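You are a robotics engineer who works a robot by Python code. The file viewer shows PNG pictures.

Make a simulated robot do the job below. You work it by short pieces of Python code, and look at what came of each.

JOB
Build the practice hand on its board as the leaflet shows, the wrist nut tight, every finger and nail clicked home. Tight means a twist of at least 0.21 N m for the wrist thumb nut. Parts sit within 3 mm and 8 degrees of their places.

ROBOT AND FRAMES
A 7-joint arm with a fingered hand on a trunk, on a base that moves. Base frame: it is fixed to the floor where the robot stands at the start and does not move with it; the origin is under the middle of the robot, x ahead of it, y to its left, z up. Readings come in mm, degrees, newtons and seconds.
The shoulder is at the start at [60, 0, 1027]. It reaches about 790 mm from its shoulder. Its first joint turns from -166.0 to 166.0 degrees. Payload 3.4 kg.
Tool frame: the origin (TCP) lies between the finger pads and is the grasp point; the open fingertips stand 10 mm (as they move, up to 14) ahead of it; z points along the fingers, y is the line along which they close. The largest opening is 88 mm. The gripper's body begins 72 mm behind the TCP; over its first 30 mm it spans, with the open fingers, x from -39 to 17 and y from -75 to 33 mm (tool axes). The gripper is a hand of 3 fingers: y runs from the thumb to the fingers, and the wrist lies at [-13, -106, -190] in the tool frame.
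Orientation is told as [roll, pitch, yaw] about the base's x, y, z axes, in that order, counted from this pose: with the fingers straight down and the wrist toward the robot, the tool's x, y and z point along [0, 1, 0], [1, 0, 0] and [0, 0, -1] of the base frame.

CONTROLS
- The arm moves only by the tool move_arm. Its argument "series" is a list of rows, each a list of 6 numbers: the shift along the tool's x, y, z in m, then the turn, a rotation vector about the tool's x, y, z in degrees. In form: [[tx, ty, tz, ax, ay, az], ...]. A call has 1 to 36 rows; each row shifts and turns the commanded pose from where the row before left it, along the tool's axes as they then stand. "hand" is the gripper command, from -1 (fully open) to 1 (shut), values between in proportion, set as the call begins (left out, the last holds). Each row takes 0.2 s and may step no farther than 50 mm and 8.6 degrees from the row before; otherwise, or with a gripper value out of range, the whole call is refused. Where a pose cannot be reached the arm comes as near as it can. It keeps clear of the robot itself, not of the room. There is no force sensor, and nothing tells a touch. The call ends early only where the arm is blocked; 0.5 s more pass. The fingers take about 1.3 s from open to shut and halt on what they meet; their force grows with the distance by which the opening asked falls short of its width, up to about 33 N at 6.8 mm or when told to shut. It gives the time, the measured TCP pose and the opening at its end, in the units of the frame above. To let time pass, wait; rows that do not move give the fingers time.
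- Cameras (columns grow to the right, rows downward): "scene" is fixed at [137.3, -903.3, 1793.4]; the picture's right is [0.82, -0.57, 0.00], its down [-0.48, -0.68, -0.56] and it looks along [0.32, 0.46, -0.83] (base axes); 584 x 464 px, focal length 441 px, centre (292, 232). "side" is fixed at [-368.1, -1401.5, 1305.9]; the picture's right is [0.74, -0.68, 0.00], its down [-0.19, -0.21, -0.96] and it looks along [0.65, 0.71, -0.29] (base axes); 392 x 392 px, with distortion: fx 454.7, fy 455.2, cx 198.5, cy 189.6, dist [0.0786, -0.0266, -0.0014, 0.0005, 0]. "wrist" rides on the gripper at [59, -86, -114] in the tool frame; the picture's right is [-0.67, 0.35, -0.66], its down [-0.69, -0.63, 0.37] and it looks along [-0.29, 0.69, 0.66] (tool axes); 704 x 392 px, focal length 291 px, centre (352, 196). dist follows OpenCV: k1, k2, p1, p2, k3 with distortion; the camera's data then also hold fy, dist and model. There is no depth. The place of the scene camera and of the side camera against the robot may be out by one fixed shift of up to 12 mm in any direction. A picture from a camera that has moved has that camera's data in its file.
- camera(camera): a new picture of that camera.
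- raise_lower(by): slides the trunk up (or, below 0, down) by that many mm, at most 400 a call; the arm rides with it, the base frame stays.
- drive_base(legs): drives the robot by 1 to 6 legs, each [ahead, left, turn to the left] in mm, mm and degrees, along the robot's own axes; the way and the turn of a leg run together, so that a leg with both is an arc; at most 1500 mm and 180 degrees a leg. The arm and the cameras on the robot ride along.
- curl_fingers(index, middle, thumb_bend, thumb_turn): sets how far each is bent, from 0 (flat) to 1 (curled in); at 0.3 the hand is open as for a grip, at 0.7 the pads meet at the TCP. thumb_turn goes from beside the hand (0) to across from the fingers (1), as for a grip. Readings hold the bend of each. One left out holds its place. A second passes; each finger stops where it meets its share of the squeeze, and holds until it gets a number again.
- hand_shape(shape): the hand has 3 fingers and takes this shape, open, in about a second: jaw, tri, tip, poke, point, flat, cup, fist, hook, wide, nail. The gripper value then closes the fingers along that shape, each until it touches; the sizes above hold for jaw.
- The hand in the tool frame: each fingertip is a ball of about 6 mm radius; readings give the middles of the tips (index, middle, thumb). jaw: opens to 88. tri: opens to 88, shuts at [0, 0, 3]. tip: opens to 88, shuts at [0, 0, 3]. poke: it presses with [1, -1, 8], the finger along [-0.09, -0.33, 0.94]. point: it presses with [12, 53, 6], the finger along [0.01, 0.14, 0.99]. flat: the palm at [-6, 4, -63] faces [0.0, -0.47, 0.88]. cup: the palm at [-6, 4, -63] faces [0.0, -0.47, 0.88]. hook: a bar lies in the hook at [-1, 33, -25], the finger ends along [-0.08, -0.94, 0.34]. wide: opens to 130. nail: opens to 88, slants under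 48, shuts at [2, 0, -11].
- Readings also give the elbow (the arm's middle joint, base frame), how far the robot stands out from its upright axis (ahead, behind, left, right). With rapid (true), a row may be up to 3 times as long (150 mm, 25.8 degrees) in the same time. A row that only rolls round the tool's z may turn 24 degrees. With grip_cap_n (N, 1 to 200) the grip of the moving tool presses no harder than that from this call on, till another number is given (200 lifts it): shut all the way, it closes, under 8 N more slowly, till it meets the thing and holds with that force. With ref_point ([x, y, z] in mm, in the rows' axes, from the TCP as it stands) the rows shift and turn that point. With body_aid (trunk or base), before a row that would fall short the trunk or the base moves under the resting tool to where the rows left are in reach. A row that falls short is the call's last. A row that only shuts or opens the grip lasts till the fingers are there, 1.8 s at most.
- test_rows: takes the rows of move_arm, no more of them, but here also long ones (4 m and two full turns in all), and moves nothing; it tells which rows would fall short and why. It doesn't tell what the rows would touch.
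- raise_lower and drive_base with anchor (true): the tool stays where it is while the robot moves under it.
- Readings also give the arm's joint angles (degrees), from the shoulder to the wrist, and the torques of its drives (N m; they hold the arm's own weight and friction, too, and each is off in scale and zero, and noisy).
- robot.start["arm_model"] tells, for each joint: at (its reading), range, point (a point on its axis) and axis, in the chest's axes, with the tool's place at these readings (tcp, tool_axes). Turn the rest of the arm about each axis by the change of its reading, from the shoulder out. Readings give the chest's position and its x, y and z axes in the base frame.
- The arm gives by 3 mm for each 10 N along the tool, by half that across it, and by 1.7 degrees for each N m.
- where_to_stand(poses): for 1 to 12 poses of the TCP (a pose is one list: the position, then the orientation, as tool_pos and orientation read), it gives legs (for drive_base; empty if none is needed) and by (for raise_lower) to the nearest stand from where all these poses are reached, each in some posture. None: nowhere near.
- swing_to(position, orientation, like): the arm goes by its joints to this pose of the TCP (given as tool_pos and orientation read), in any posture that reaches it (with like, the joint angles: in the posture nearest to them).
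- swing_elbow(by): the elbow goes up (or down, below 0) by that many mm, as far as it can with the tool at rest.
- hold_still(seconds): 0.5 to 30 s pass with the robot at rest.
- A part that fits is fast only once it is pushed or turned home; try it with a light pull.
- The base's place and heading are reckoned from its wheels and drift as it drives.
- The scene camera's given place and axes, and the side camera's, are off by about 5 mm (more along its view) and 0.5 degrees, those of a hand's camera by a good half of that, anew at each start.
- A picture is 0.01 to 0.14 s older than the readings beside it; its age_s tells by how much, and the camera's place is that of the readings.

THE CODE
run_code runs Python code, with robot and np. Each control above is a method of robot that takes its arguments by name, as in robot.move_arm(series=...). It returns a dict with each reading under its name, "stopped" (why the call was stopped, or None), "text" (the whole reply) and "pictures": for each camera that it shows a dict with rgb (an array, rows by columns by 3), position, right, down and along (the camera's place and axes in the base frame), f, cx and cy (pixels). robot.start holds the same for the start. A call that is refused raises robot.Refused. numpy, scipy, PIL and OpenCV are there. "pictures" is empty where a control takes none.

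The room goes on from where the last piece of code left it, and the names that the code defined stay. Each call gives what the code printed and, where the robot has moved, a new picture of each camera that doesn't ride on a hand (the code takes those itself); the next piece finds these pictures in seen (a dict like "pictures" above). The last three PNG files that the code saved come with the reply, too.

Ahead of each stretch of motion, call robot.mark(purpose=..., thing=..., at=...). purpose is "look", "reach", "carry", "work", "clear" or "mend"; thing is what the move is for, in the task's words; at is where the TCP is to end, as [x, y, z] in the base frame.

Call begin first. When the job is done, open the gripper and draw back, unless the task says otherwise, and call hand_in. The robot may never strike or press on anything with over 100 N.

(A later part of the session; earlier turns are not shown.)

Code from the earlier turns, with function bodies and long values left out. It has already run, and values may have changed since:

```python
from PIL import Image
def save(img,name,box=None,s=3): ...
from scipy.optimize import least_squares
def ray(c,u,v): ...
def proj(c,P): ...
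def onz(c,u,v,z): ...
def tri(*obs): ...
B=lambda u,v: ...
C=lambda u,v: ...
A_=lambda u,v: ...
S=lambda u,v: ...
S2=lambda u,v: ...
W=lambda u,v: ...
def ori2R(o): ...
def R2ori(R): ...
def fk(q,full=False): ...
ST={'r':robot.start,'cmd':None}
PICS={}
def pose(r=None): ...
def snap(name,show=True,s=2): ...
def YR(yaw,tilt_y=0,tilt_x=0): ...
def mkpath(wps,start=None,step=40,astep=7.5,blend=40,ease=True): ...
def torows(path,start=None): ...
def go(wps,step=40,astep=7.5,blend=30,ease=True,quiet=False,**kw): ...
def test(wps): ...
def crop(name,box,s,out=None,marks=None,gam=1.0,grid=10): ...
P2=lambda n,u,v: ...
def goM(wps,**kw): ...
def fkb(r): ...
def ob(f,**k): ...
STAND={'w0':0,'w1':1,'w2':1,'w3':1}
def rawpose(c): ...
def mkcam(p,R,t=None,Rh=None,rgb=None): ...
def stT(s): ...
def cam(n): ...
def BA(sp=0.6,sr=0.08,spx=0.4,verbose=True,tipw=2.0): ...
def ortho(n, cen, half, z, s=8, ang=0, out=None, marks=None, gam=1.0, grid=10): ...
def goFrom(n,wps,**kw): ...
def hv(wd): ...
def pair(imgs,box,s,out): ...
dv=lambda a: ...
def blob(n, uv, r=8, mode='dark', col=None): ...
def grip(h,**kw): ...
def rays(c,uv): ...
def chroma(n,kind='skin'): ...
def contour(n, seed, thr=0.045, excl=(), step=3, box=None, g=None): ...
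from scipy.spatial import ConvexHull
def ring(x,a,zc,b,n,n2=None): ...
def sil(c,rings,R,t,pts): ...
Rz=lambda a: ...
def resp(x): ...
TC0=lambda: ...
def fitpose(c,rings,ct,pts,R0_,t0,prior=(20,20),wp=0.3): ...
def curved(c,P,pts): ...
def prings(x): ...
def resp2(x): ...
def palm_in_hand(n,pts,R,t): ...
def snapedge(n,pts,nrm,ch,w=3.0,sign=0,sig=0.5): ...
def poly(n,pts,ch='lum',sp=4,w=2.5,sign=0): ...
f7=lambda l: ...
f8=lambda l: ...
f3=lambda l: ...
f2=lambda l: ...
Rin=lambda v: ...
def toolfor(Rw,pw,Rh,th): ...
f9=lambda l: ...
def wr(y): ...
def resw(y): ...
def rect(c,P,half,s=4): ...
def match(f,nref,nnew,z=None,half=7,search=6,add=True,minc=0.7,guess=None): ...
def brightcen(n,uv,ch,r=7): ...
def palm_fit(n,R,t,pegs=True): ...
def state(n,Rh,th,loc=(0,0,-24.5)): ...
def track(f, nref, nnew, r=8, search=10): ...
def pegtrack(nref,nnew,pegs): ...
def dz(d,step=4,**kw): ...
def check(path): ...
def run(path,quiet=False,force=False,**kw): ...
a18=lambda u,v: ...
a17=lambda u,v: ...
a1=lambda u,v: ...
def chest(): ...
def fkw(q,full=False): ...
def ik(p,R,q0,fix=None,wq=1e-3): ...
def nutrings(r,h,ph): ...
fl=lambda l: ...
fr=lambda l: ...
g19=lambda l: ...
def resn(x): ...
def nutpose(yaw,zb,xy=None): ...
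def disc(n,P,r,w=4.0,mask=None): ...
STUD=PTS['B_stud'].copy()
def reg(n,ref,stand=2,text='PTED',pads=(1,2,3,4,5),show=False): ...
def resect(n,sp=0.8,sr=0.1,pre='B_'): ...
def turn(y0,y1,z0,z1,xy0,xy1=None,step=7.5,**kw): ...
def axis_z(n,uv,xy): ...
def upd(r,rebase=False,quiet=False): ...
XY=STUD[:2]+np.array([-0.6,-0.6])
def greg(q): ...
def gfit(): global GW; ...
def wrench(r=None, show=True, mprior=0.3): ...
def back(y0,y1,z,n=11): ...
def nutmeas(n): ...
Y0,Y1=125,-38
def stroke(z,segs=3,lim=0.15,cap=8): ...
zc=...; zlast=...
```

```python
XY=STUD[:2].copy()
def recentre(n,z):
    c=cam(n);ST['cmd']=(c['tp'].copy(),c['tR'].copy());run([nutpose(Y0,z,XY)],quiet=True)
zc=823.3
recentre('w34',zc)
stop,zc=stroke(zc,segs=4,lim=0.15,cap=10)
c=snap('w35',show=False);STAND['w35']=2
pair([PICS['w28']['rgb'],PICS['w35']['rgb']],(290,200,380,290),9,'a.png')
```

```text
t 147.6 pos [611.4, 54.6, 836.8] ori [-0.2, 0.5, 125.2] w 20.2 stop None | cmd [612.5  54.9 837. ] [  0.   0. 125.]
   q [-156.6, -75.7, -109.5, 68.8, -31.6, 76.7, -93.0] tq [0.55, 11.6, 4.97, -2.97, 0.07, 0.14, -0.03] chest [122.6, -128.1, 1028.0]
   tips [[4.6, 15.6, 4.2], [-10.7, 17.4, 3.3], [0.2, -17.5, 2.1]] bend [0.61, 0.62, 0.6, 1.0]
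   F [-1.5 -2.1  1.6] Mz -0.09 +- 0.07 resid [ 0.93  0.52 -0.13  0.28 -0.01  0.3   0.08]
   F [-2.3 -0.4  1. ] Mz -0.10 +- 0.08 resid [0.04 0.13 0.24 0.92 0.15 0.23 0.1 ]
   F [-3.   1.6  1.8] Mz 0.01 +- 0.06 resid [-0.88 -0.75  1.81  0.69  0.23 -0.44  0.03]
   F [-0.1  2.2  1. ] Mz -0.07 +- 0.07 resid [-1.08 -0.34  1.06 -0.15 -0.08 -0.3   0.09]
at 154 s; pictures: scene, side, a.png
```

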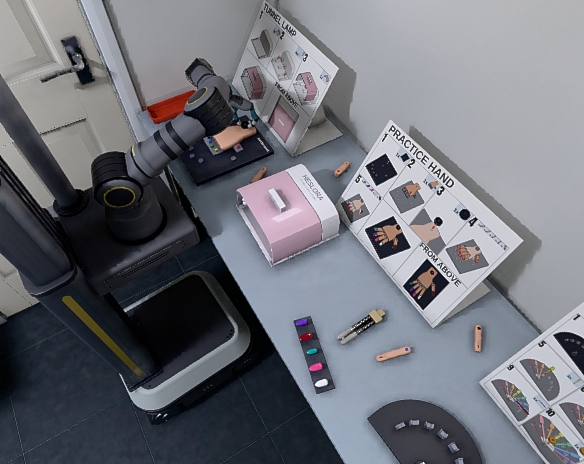

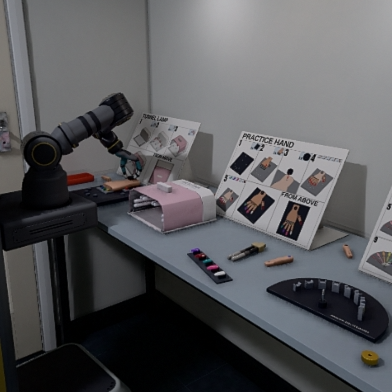

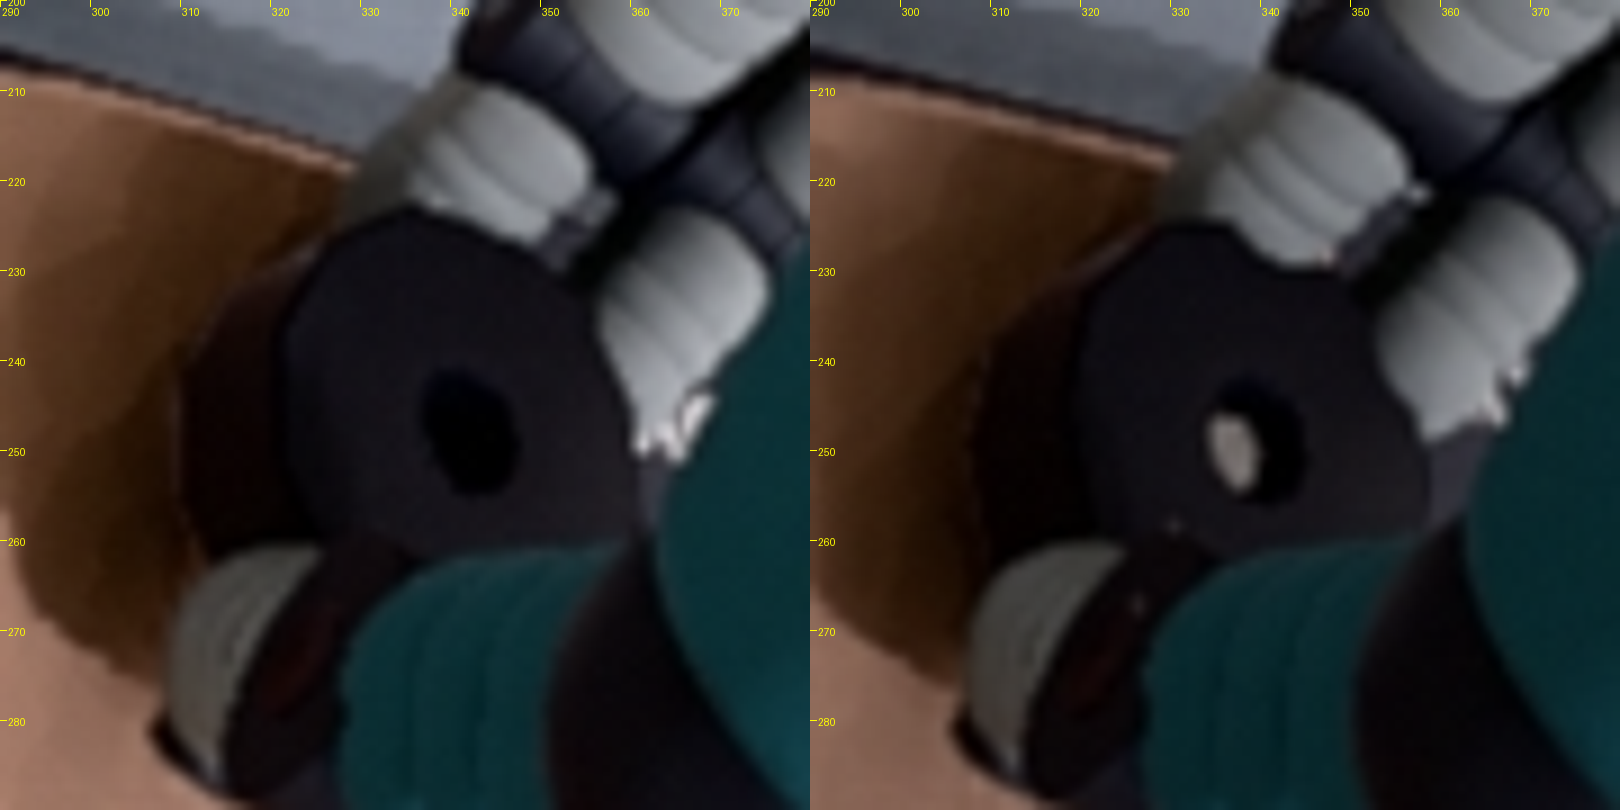

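```python
grip(hv(45));back(Y1,Y0,zc);c=nutmeas('w36')
pair([PICS['w34']['rgb'],PICS['w36']['rgb']],(300,210,370,285),11,'a.png')
zn=axis_z('w36',blob('w36',proj(c,np.r_[STUD[:2],838.5]),9),STUD[:2])[2]
if 838.6-zn>0.25:
    stop,zc=stroke(zc,segs=4,lim=0.16,cap=12)
    c=snap('w37',show=False);STAND['w37']=2;crop('w37',(290,200,380,290),9,'b.png',gam=0.6)
```

```text
t 155.8 pos [614.7, 57.9, 836.8] ori [-0.2, -0.6, -37.8] w 44.1 stop None | cmd [615.4  58.8 836.6] [  0.   0. -38.]
   q [-164.0, -64.5, -109.2, 101.0, -100.5, 86.3, 121.7] tq [-0.21, 9.17, 5.11, -2.52, -0.4, 0.26, -0.01] chest [121.9, -129.5, 1028.0]
   tips [[5.6, 28.2, 3.2], [-10.6, 29.2, 3.5], [0.6, -28.9, 2.0]] bend [0.5, 0.49, 0.51, 1.0]
t 158.7 pos [611.8, 54.7, 837.5] ori [-0.2, 0.3, 124.8] w 44.2 stop None | cmd [612.5  54.9 836.6] [  0.   0. 125.]
   q [-156.3, -75.1, -109.2, 69.1, -31.1, 76.8, -92.5] tq [0.1, 11.39, 5.44, -2.02, 0.32, 0.03, 0.03] chest [122.1, -129.1, 1022.5]
   B_tP w36 c 0.99 d [0.4 0.2]
   B_tT w36 c 0.99 d [0.4 0.1]
w36 resect [-0.37 -0.04 -0.41  0.06  0.1   0.04] {'B_tP': 0.0, 'B_tT': 0.1, 'B_pad5': 0.0, 'B_pad1': 0.0, 'B_pad2': 0.0}
(341.52, 248.15) top on axis [614.   56.6 838.7] tcp [612.7  55.5 836.8] [ -0.1   0.2 124.6]
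at 159 s; pictures: scene, side, a.png
```

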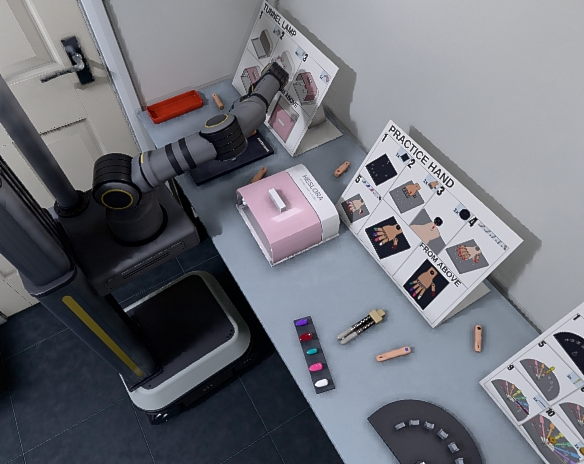

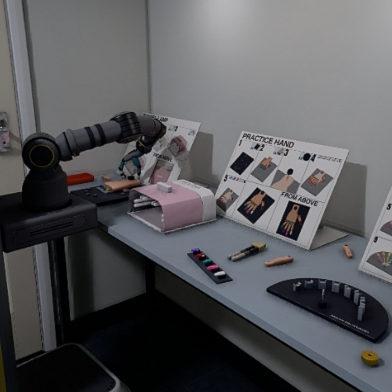

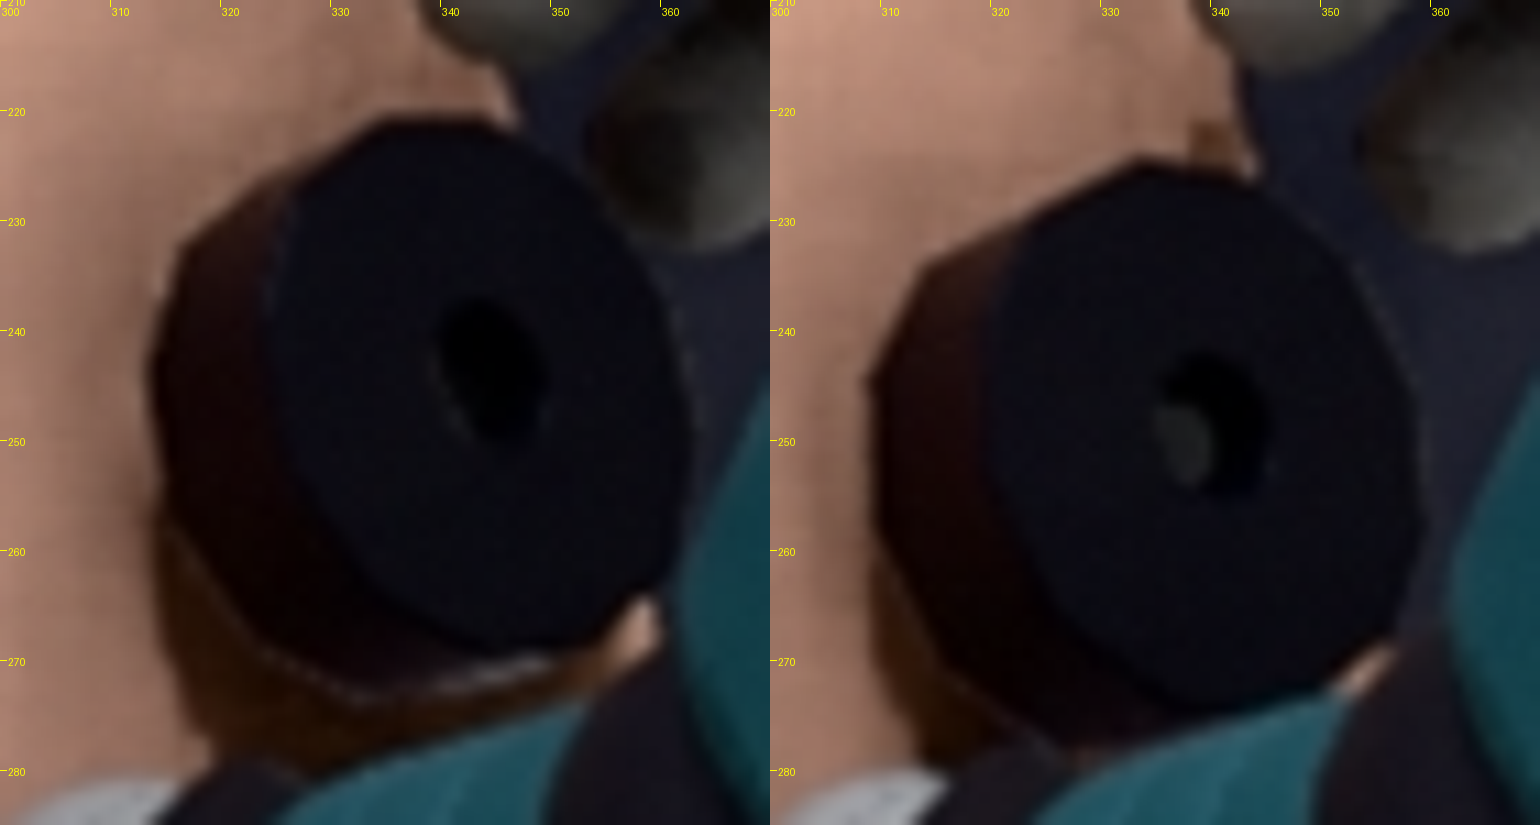

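```python
print(axis_z('w36',(340.1,248.5),STUD[:2]))
stop,zc=stroke(zc,segs=4,lim=0.16,cap=12)
c=snap('w37',show=False);STAND['w37']=2;crop('w37',(290,200,380,290),9,'b.png',gam=0.6)
```

```text
[613.9  56.6 837.6]
t 160.3 pos [611.6, 54.8, 837.4] ori [-0.1, 0.3, 124.7] w 19.9 stop None | cmd [612.5  54.9 836.6] [  0.   0. 125.]
   q [-156.2, -75.1, -109.2, 69.1, -31.2, 76.8, -92.4] tq [0.16, 11.19, 5.36, -2.27, 0.31, -0.02, -0.02] chest [122.0, -129.1, 1022.5]
   tips [[6.0, 13.9, 2.4], [-8.5, 15.2, 2.8], [0.5, -17.0, 2.3]] bend [0.63, 0.61, 0.6, 1.0]
   F [ 2.3 -1.5  2.4] Mz -0.09 +- 0.07 resid [ 1.39  1.12  0.55 -1.28 -0.24 -0.53 -0.02]
   F [ 1.1 -3.3  1.3] Mz -0.07 +- 0.08 resid [ 1.49  1.17 -1.64 -0.79 -0.16  0.   -0.05]
   F [-2.4 -3.1  2.4] Mz -0.07 +- 0.06 resid [ 0.81 -0.01 -0.51  0.2   0.11  0.74 -0.08]
   F [-2.4 -1.1  2.2] Mz -0.06 +- 0.07 resid [-0.04 -0.12  0.32  0.17  0.25  0.5  -0.03]
at 167 s; pictures: scene, side, b.png
```

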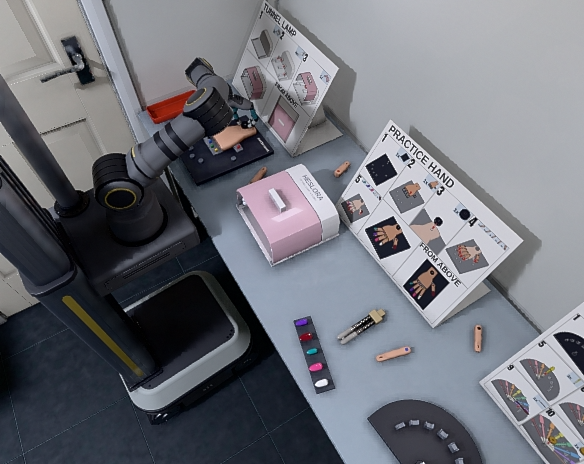

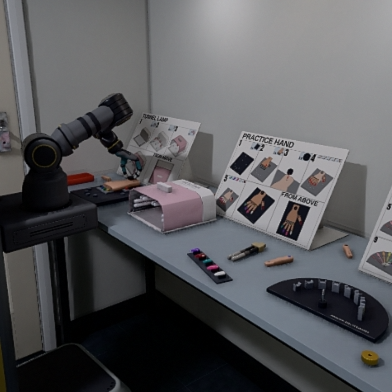

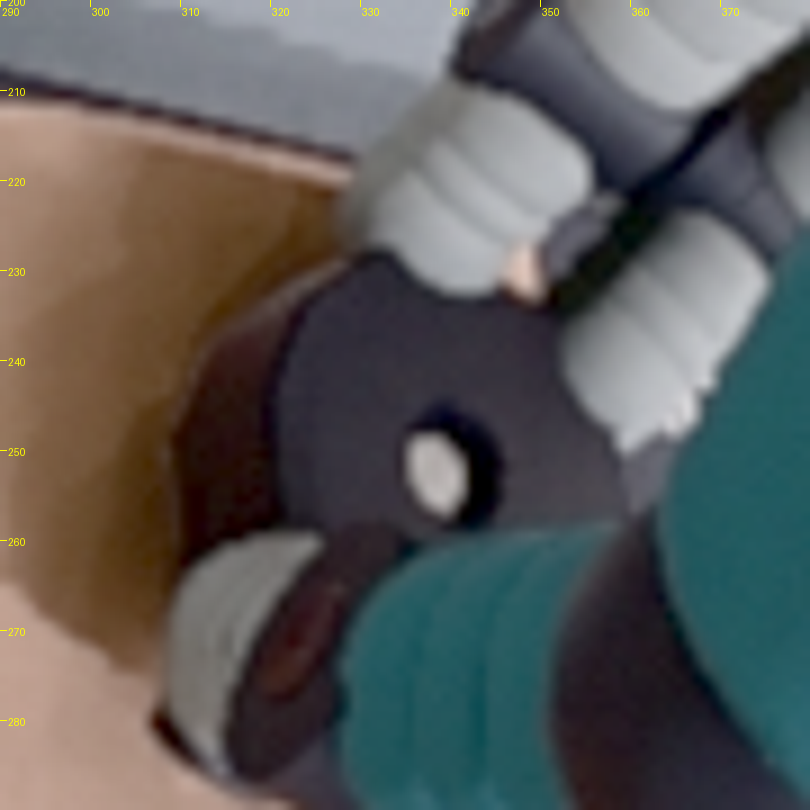

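```python
def nuttop(n):
    # height of the nut from its outline (twelve-sided head on the stud's axis)
    c=cam(n);best=None
    for ph in(0,10,20):
        x=np.array([837.,ph,0,0])
        for it in range(3):
            rg=nutrings(13.65,10.1,x[1]);t=np.r_[STUD[:2]+x[2:],x[0]];q=np.r_[proj(c,rg[0]+t),proj(c,rg[1]+t)];hq=q[ConvexHull(q).vertices]
            pts=poly(n,np.r_[hq,hq[:1]],sp=2,w=2.5,ch='r');pts=pts[(pts[:,0]<338)&(pts[:,1]<262)]
            s=least_squares(lambda x:np.r_[sil(c,nutrings(13.65,10.1,x[1]),np.eye(3),np.r_[STUD[:2]+x[2:],x[0]],pts)/0.3,x[2:]/0.05],x,loss='soft_l1');x=s.x
        if best is None or s.cost<best.cost: best=s
    print(n,'nut top %.2f phase %.1f cost %.1f'%(best.x[0],best.x[1]%30,best.cost));return best.x[0]
zc-=2
grip(hv(45));back(Y1,Y0,zc)
reg('w38','w26',text='PT');c=resect('w38',sp=3,sr=0.6);print(c['tp'])
for n in['w31','w32','w33','w34','w36','w38']: nuttop(n)
crop('w38',(290,200,380,290),9,'a.png',gam=0.6)
stop,zc=stroke(zc,segs=4,lim=0.16,cap=12)
c=snap('w39',show=False);STAND['w39']=2;crop('w39',(290,200,380,290),9,'b.png',gam=0.6)
```

```text
t 168.4 pos [614.7, 57.7, 839.0] ori [0.0, -0.6, -38.1] w 43.7 stop None | cmd [615.4  58.8 836.2] [  0.   0. -38.]
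   q [-164.1, -63.1, -109.2, 100.8, -99.2, 86.0, 121.6] tq [-0.3, 9.06, 5.05, -2.68, -0.41, 0.25, -0.01] chest [122.0, -129.3, 1021.7]
   tips [[5.6, 27.6, 3.2], [-8.4, 28.2, 2.5], [0.2, -28.7, 3.1]] bend [0.49, 0.5, 0.51, 1.0]
t 171.4 pos [613.5, 53.7, 835.6] ori [-0.1, 0.2, 124.7] w 43.7 stop None | cmd [612.5  54.9 834.2] [  0.   0. 125.]
   q [-156.3, -76.2, -108.5, 68.5, -32.4, 77.2, -92.3] tq [-0.22, 10.61, 5.12, -2.36, 0.32, 0.08, 0.03] chest [121.9, -129.3, 1024.6]
   B_tP w38 c 1.0 d [0.3 0.7]
   B_tT w38 c 1.0 d [0.2 0.7]
w38 resect [-0.35 -0.79  0.26 -0.02  0.05  0.1 ] {'B_tP': 0.1, 'B_tT': 0.1, 'B_pad5': 0.0, 'B_pad1': 0.1, 'B_pad2': 0.0}
[613.8  54.7 835.9]
w31 nut top 839.77 phase 16.1 cost 2.7
w32 nut top 839.36 phase 15.8 cost 7.5
w33 nut top 838.83 phase 6.9 cost 9.5
w34 nut top 838.55 phase 2.7 cost 4.6
w36 nut top 838.00 phase 23.8 cost 1.1
w38 nut top 837.60 phase 14.5 cost 1.8
t 173.1 pos [613.2, 54.5, 836.4] ori [-0.1, 0.3, 125.1] w 20.6 stop None | cmd [612.5  54.9 834.2] [  0.   0. 125.]
   q [-156.6, -76.3, -108.5, 68.1, -32.5, 77.6, -92.5] tq [0.47, 11.58, 5.12, -3.02, 0.09, 0.04, -0.06] chest [121.8, -129.1, 1024.6]
   tips [[5.1, 17.5, 4.5], [-9.4, 16.0, 2.3], [-0.2, -16.0, 2.0]] bend [0.6, 0.61, 0.6, 1.0]
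   F [-1.4 -2.  -0.9] Mz -0.09 +- 0.07 resid [ 0.84  0.09 -0.94  0.69 -0.18  0.39  0.06]
   F [-1.8 -0.9  0.2] Mz -0.06 +- 0.08 resid [ 0.14  0.09 -0.32  0.89  0.07  0.29  0.04]
   F [ 0.1  0.9 -0.3] Mz -0.11 +- 0.06 resid [-0.48 -0.78  0.38 -0.35  0.11 -0.03  0.07]
   F [2.7 0.3 0.5] Mz -0.05 +- 0.07 resid [ 0.22  0.19  0.14 -0.99 -0.59 -0.04  0.11]
at 180 s; pictures: scene, side, a.png, b.png
```

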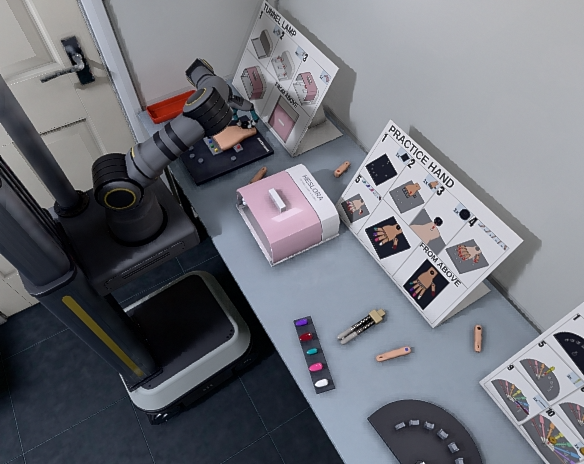

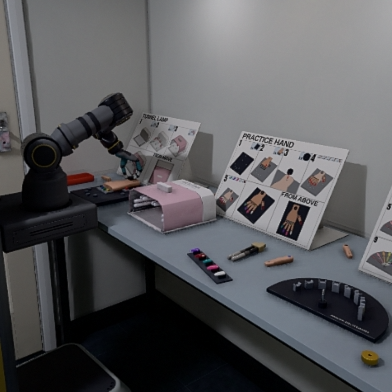

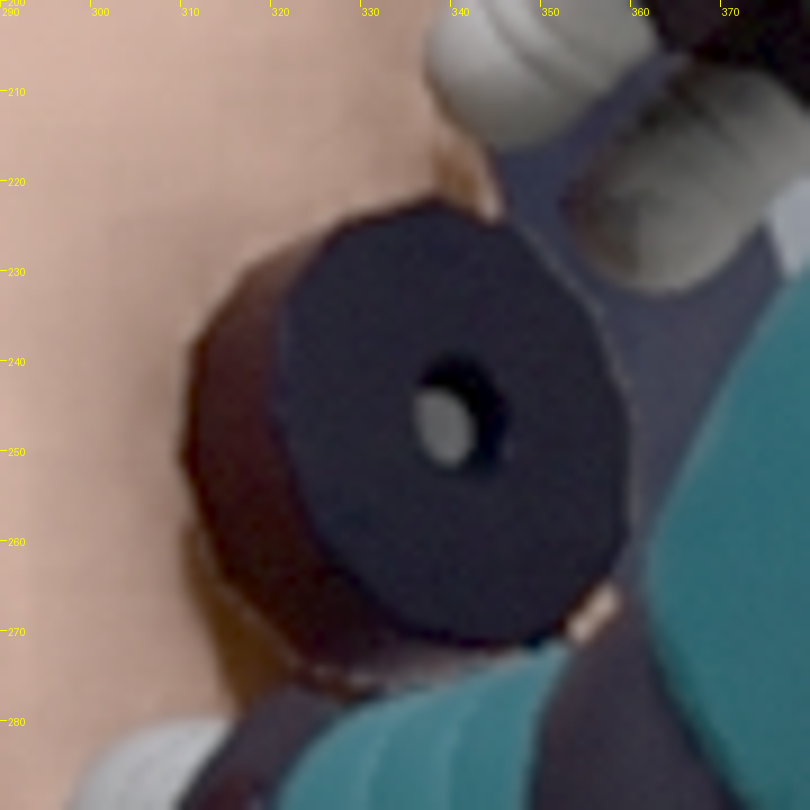

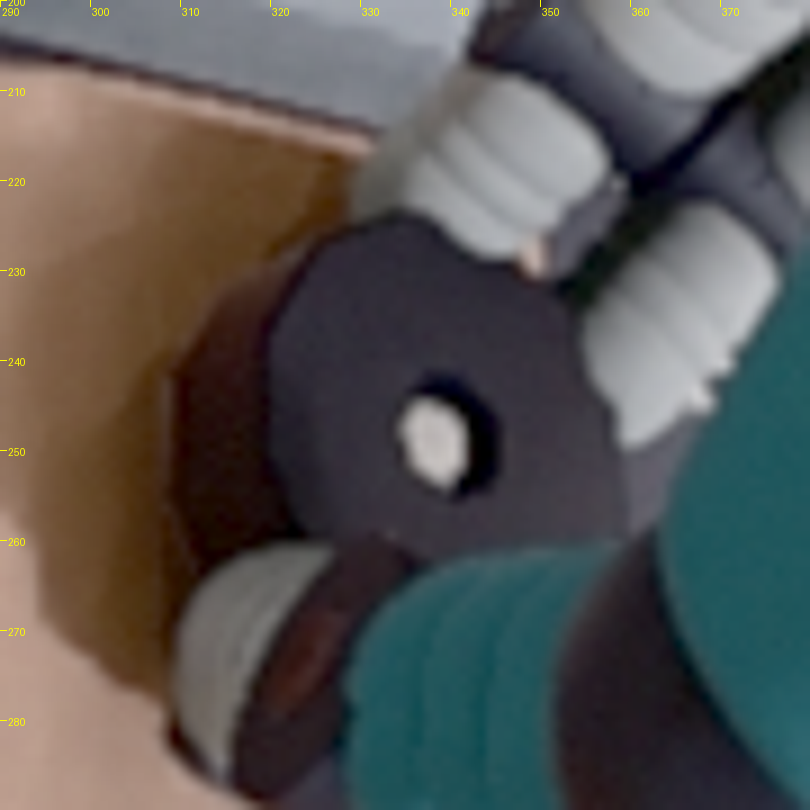

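```python
zlast=837.6
for i in (40,41,42):
    grip(hv(45));back(Y1,Y0,zc)
    reg(f'w{i}','w26',text='PT');c=resect(f'w{i}',sp=3,sr=0.6);print(c['tp'],R2ori(c['tR']));zn=nuttop(f'w{i}')
    if zlast-zn<0.22: print('nut did not follow');break
    zlast=zn
    stop,zc=stroke(zc,segs=4,lim=0.17,cap=12)
    if stop is not None: break
c=snap('wx',show=False);STAND['wx']=2;crop('wx',(290,200,380,290),9,'b.png',gam=0.6)
```

```text
t 181.0 pos [614.4, 56.9, 834.5] ori [0.0, -0.2, -38.0] w 44.1 stop None | cmd [615.4  58.8 833.8] [  0.   0. -38.]
   q [-163.9, -63.1, -109.7, 101.0, -99.1, 85.2, 121.8] tq [-0.27, 9.19, 5.05, -2.64, -0.41, 0.25, -0.01] chest [121.3, -128.0, 1023.0]
   tips [[4.6, 28.3, 2.7], [-8.8, 28.4, 3.1], [0.0, -29.3, 2.2]] bend [0.5, 0.5, 0.51, 1.0]
t 183.8 pos [613.9, 53.5, 835.5] ori [-0.2, 0.1, 124.7] w 44.3 stop None | cmd [612.5  54.9 833.8] [  0.   0. 125.]
   q [-156.3, -75.2, -109.1, 68.7, -31.2, 77.0, -92.7] tq [0.0, 11.44, 5.39, -1.96, 0.32, 0.02, 0.03] chest [121.9, -129.1, 1020.3]
   B_tP w40 c 1.0 d [0.3 0.4]
   B_tT w40 c 0.99 d [0.3 0.4]
w40 resect [-0.23 -0.24 -0.63  0.02  0.07  0.05] {'B_tP': 0.1, 'B_tT': 0.1, 'B_pad5': 0.1, 'B_pad1': 0.0, 'B_pad2': 0.0}
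[613.9  54.6 835.6] [ -0.1   0.1 124.5]
w40 nut top 837.08 phase 5.5 cost 13.8
t 185.7 pos [611.5, 52.3, 835.4] ori [-0.1, 0.2, 125.2] w 21.1 stop None | cmd [612.5  54.9 833.8] [  0.   0. 125.]
   q [-156.4, -75.4, -109.1, 68.4, -31.3, 77.4, -93.0] tq [0.72, 11.45, 5.17, -3.3, -0.02, -0.24, -0.09] chest [121.7, -128.8, 1020.3]
   tips [[4.6, 16.1, 3.1], [-9.5, 17.3, 3.3], [1.3, -15.0, 2.4]] bend [0.61, 0.6, 0.61, 1.0]
   F [ 4.5 -0.8  1.6] Mz -0.07 +- 0.07 resid [ 1.21  1.45  0.19 -2.23 -0.33 -0.91 -0.07]
   F [ 5.1 -2.6  1.5] Mz -0.19 +- 0.08 resid [ 2.04  1.96 -1.82 -2.55 -0.2  -0.81  0.01]
resistance at 43.5
at 189 s; pictures: scene, side, b.png
```

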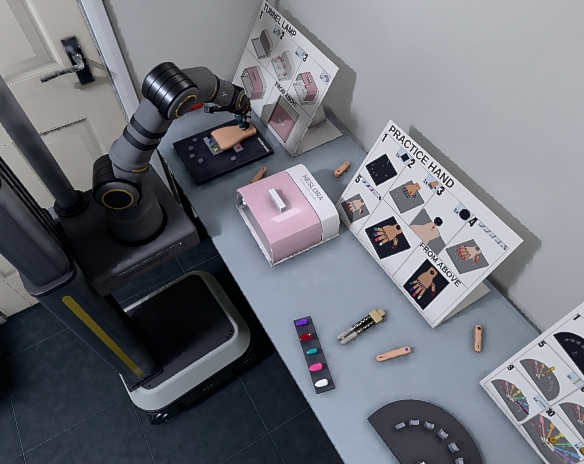

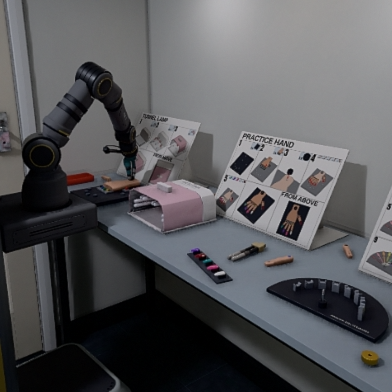

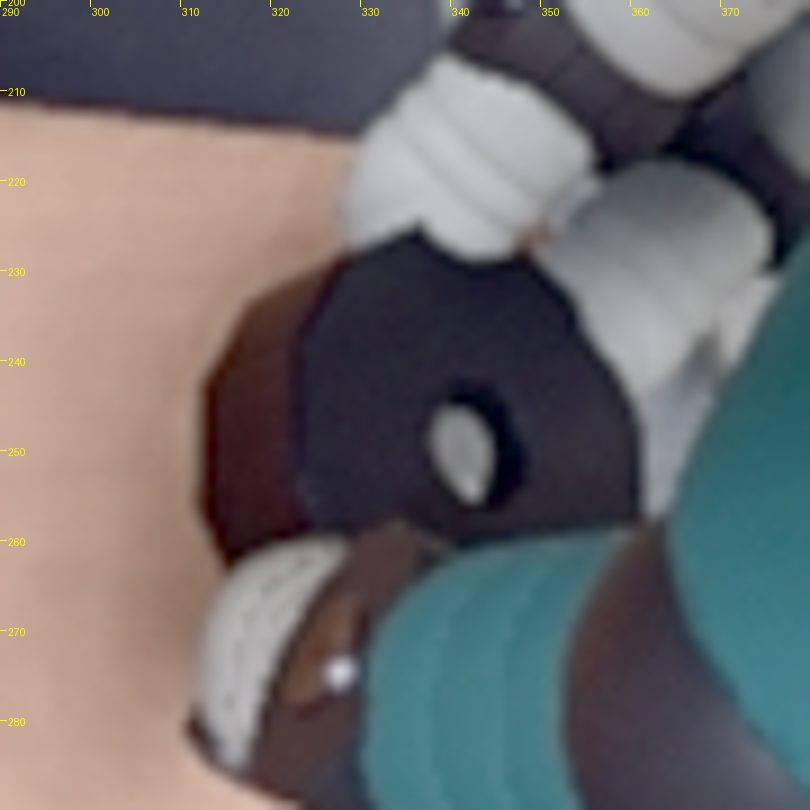

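```python
def boardcheck(n):
    c=snap(n,show=False);STAND[n]=2;c=cam(n)
    return c
yaw=43.5;XY2=XY+np.array([-1.0,0.5])
for k in range(4):
    run([nutpose(yaw-7,zc,XY2),nutpose(yaw-14,zc,XY2)],quiet=True,grip_cap_n=20);yaw-=14
    print(yaw,ST['r']['orientation'],ST['r']['width']);x=wrench(mprior=2);boardcheck(f'n{k}')
    if x[5]<-0.3: break
pair([PICS['wx']['rgb'],PICS[f'n{k}']['rgb']],(290,200,380,290),9,'a.png');save(PICS[f'n{k}']['rgb'],'b.png',None,2)
```

```text
29.5 [-0.2, -0.1, 29.8] 19.6
   F [ 0.8 -4.6  3.4] Mz -0.26 +- 0.07 resid [ 2.05  1.52 -0.36 -1.91 -0.35  0.96  0.05]
15.5 [-0.2, -0.6, 15.9] 19.6
   F [-0.2 -6.2  2.4] Mz -0.31 +- 0.06 resid [ 2.5   1.47 -1.54 -1.15 -0.23  1.53  0.02]
at 192 s; pictures: scene, side, a.png, b.png
```

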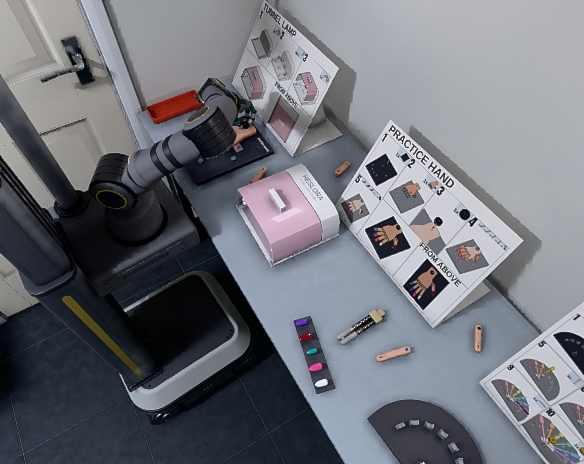

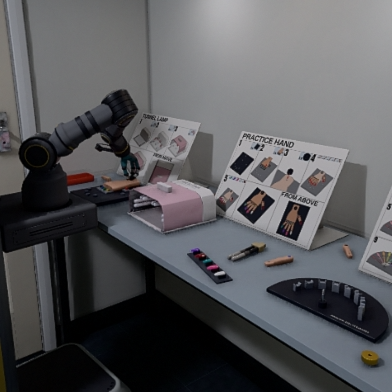

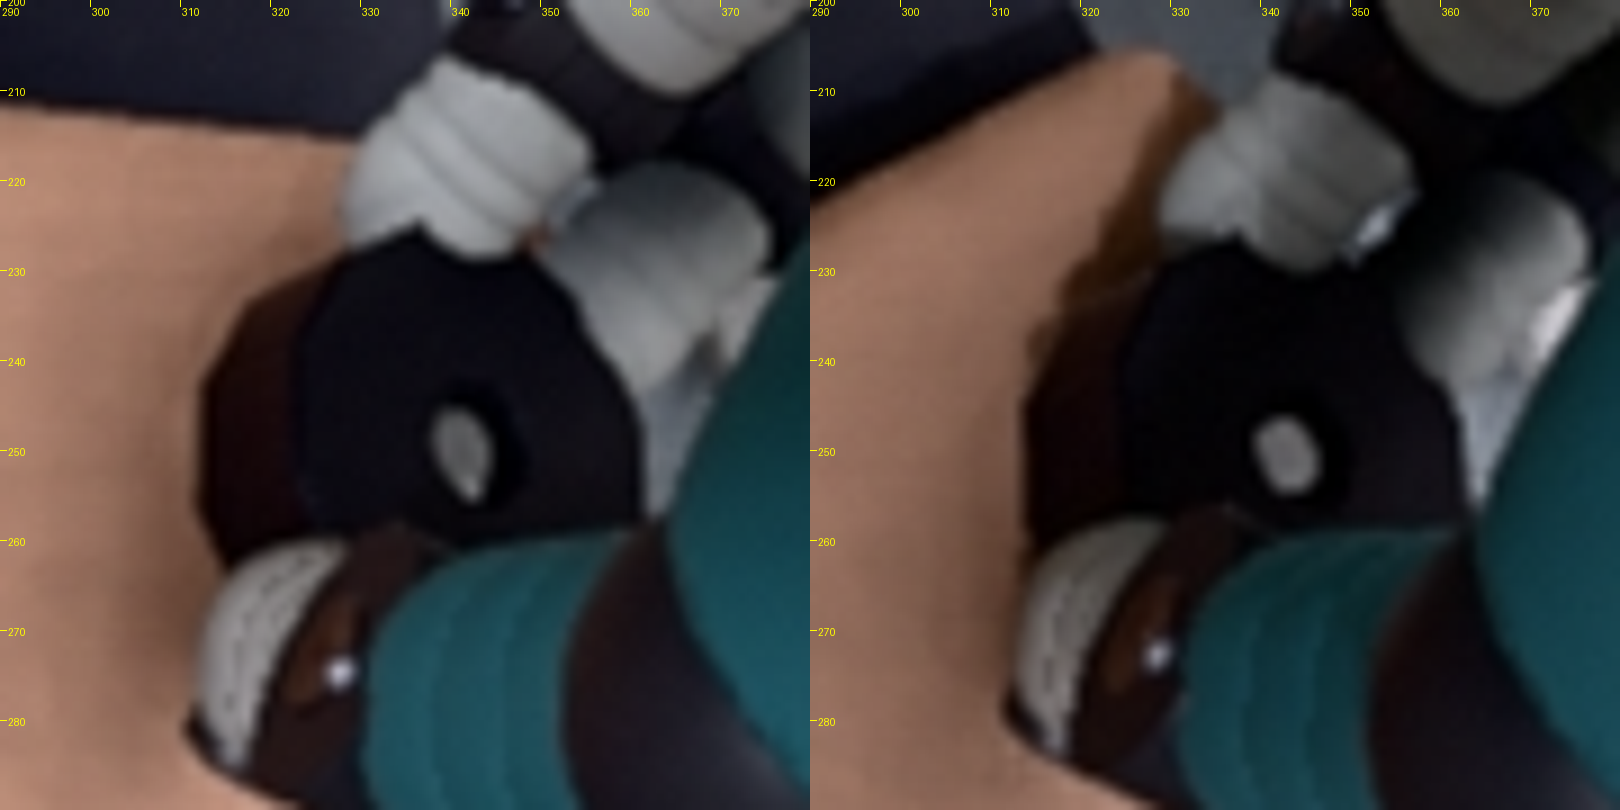

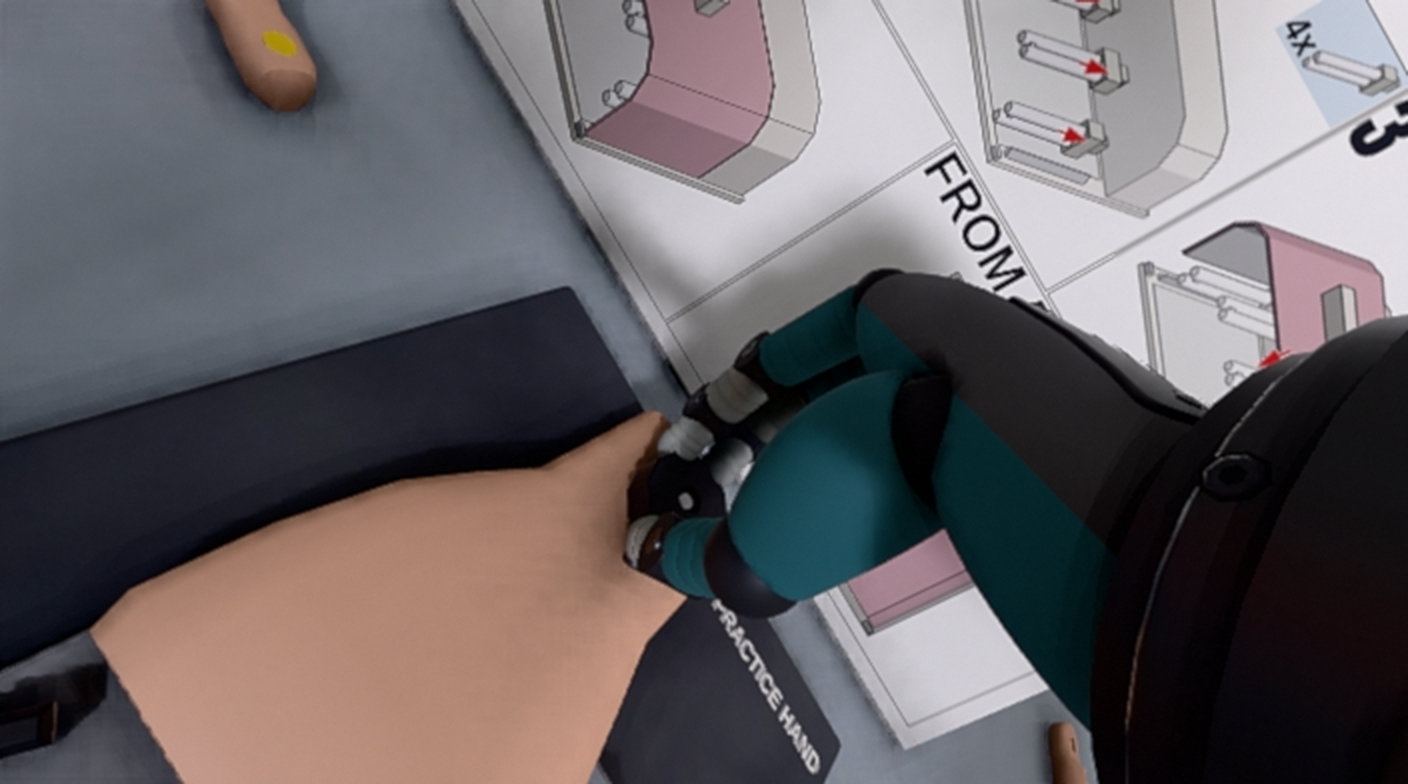

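```python
XY2=XY2+np.array([0.0,1.3])
for k in range(2,5):
    run([nutpose(yaw-6,zc,XY2),nutpose(yaw-12,zc,XY2)],quiet=True,grip_cap_n=25);yaw-=12
    print(yaw,ST['r']['orientation'],ST['r']['width'],ST['r']['fingertips']);x=wrench(mprior=2);boardcheck(f'n{k}')
    if x[5]<-0.42: break
pair([PICS['n1']['rgb'],PICS[f'n{k}']['rgb']],(290,200,380,290),9,'a.png');save(PICS[f'n{k}']['rgb'],'b.png',None,2)
```

```text
3.5 [0.0, -0.3, 3.8] 18.5 [[2.8, 13.6, 3.2], [-9.7, 17.1, 2.9], [-1.6, -14.8, 2.6]]
   F [-1.1 -6.8  2.7] Mz -0.32 +- 0.06 resid [ 2.61  1.37 -1.83 -1.17  0.02  1.69  0.02]
-8.5 [0.0, -0.4, -7.9] 18.5 [[2.8, 13.6, 3.2], [-9.7, 17.1, 2.9], [-2.5, -15.2, 1.8]]
   F [-1.7 -7.3  2.4] Mz -0.26 +- 0.06 resid [ 3.38  0.4  -1.75 -0.42  0.16  1.72  0.02]
-20.5 [0.1, -0.2, -19.8] 18.5 [[2.8, 13.6, 3.2], [-9.7, 17.1, 2.9], [-2.8, -15.4, 2.2]]
   F [-2.8 -8.   2. ] Mz -0.33 +- 0.06 resid [ 2.99  0.16 -2.44 -0.4   0.44  2.05 -0.  ]
at 195 s; pictures: scene, side, a.png, b.png
```

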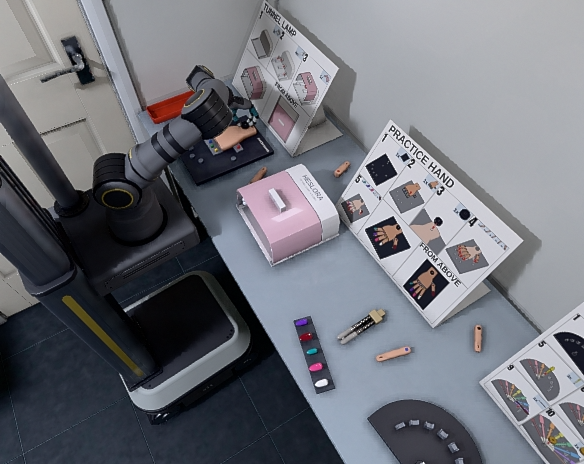

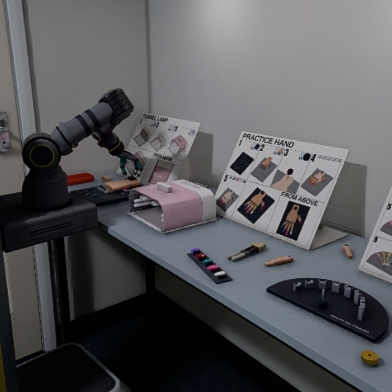

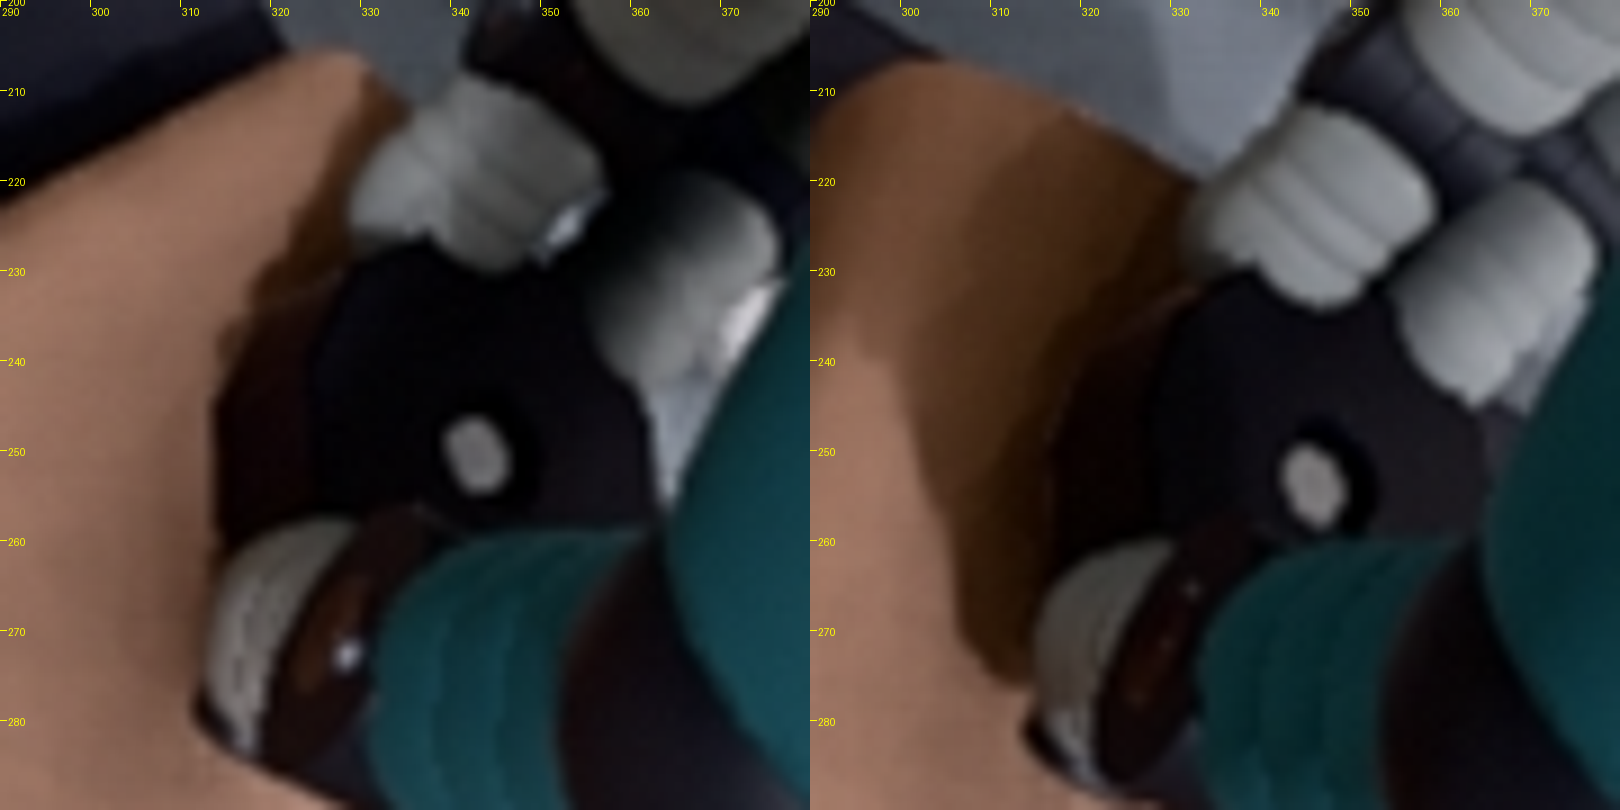

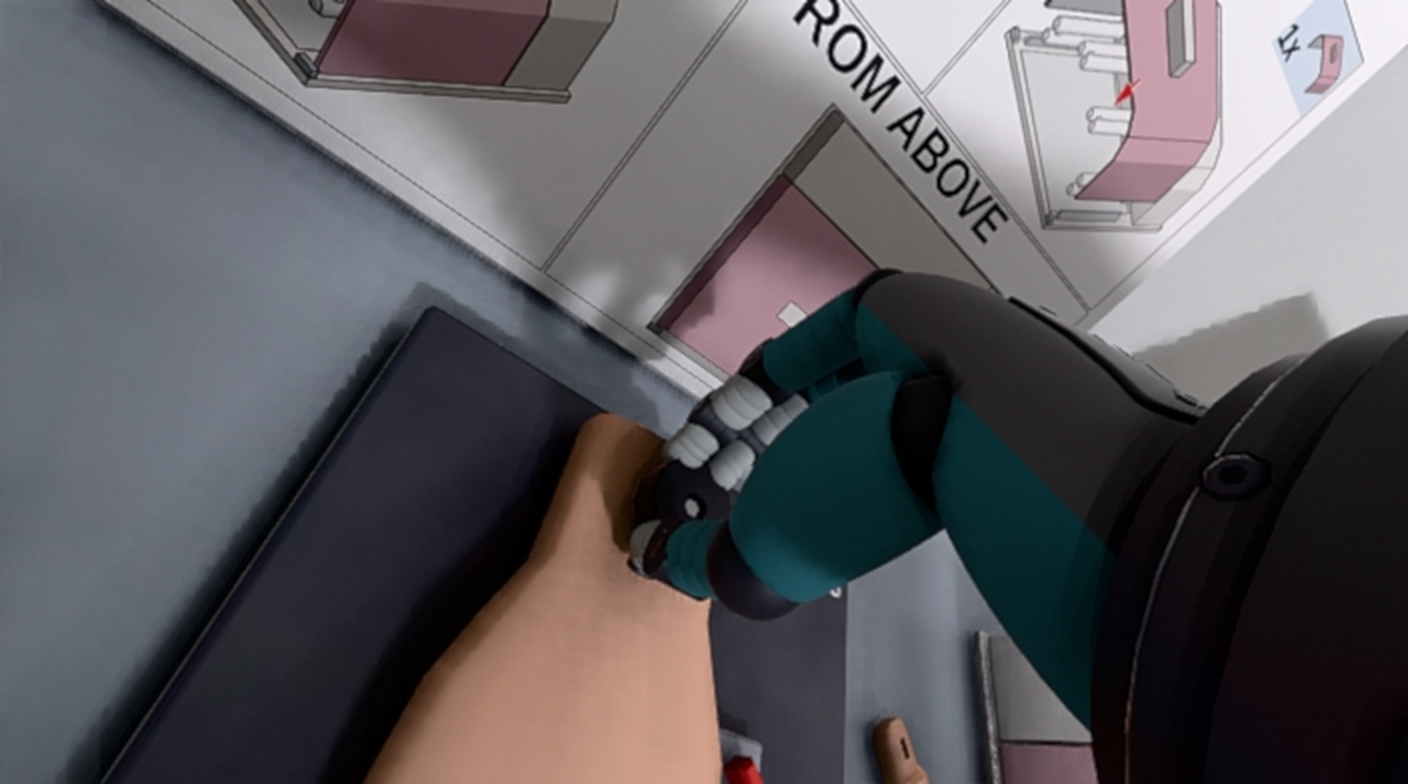

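```python
def edgeang(n,pts,z=798.5):
    c=cam(n);e=poly(n,pts,sp=6,w=4);Q=np.array([onz(c,*p,z) for p in e]);u=np.linalg.svd(Q-Q.mean(0))[2][0]
    return round(float(np.degrees(np.arctan(u[1]/u[0]))),2),Q.mean(0)
print('n4',edgeang('n4',np.array([(415,325),(130,750)])/2),edgeang('n4',np.array([(455,316),(590,400)])/2))
print('n1',edgeang('n1',np.array([(20,437),(550,291)])/2))
print('w24',edgeang('w24',np.array([(20,370),(580,308)])/2))
print('w25',edgeang('w25',np.array([(335,375),(220,750)])/2),edgeang('w25',np.array([(375,354),(560,412)])/2))
ims=[crop(n,(305,215,375,275),7,gam=0.4) for n in['wx','n0','n1','n2','n3','n4']]
o=Image.new('RGB',(490*3,420*2))
for i,im in enumerate(ims):o.paste(im,(490*(i%3),420*(i//3)))
o.save('a.png');print(ST['r']['text'])
```

```text
n4 (-6.18, array([593.1, 139.3, 798.5])) (83.81, array([657.7, 101.2, 798.5]))
n1 (-5.17, array([572.9, 139.7, 798.5]))
w24 (-5.01, array([567.2, 140.6, 798.5]))
w25 (-5.31, array([607.7, 139.3, 798.5])) (84.82, array([657.3, 101.5, 798.5]))
time_s: 195.0
tool_pos: [615.0, 61.4, 835.1]
orientation: [0.1, -0.2, -19.8]
width: 18.5
shape: jaw
bend: [0.64, 0.6, 0.6, 1.0]
fingertips: [[2.8, 13.6, 3.2], [-9.7, 17.1, 2.9], [-2.8, -15.4, 2.2]]
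joint angles: [-157.8, -59.4, -109.2, 108.6, -103.3, 72.7, 109.8]
joint torques: [2.58, 8.64, 2.35, -3.18, 0.08, 2.15, -0.01]
elbow: [409.6, -187.7, 1145.0]
joints allow a turn about the tool's z of: [20.0, -160.0]
trunk travel left (down, up): [-496.0, 94.0]
robot x, y, heading: [122.9, -129.7, 0.1]
stands out: [539.0, 279.0, 300.0, 275.0]
chest position: [123.6, -127.5, 1022.3]
chest axes: [[1.0, 0.0036, -0.0005], [-0.0036, 1.0, -0.0017], [0.0005, 0.0017, 1.0]]
at 195 s; pictures: a.png
```

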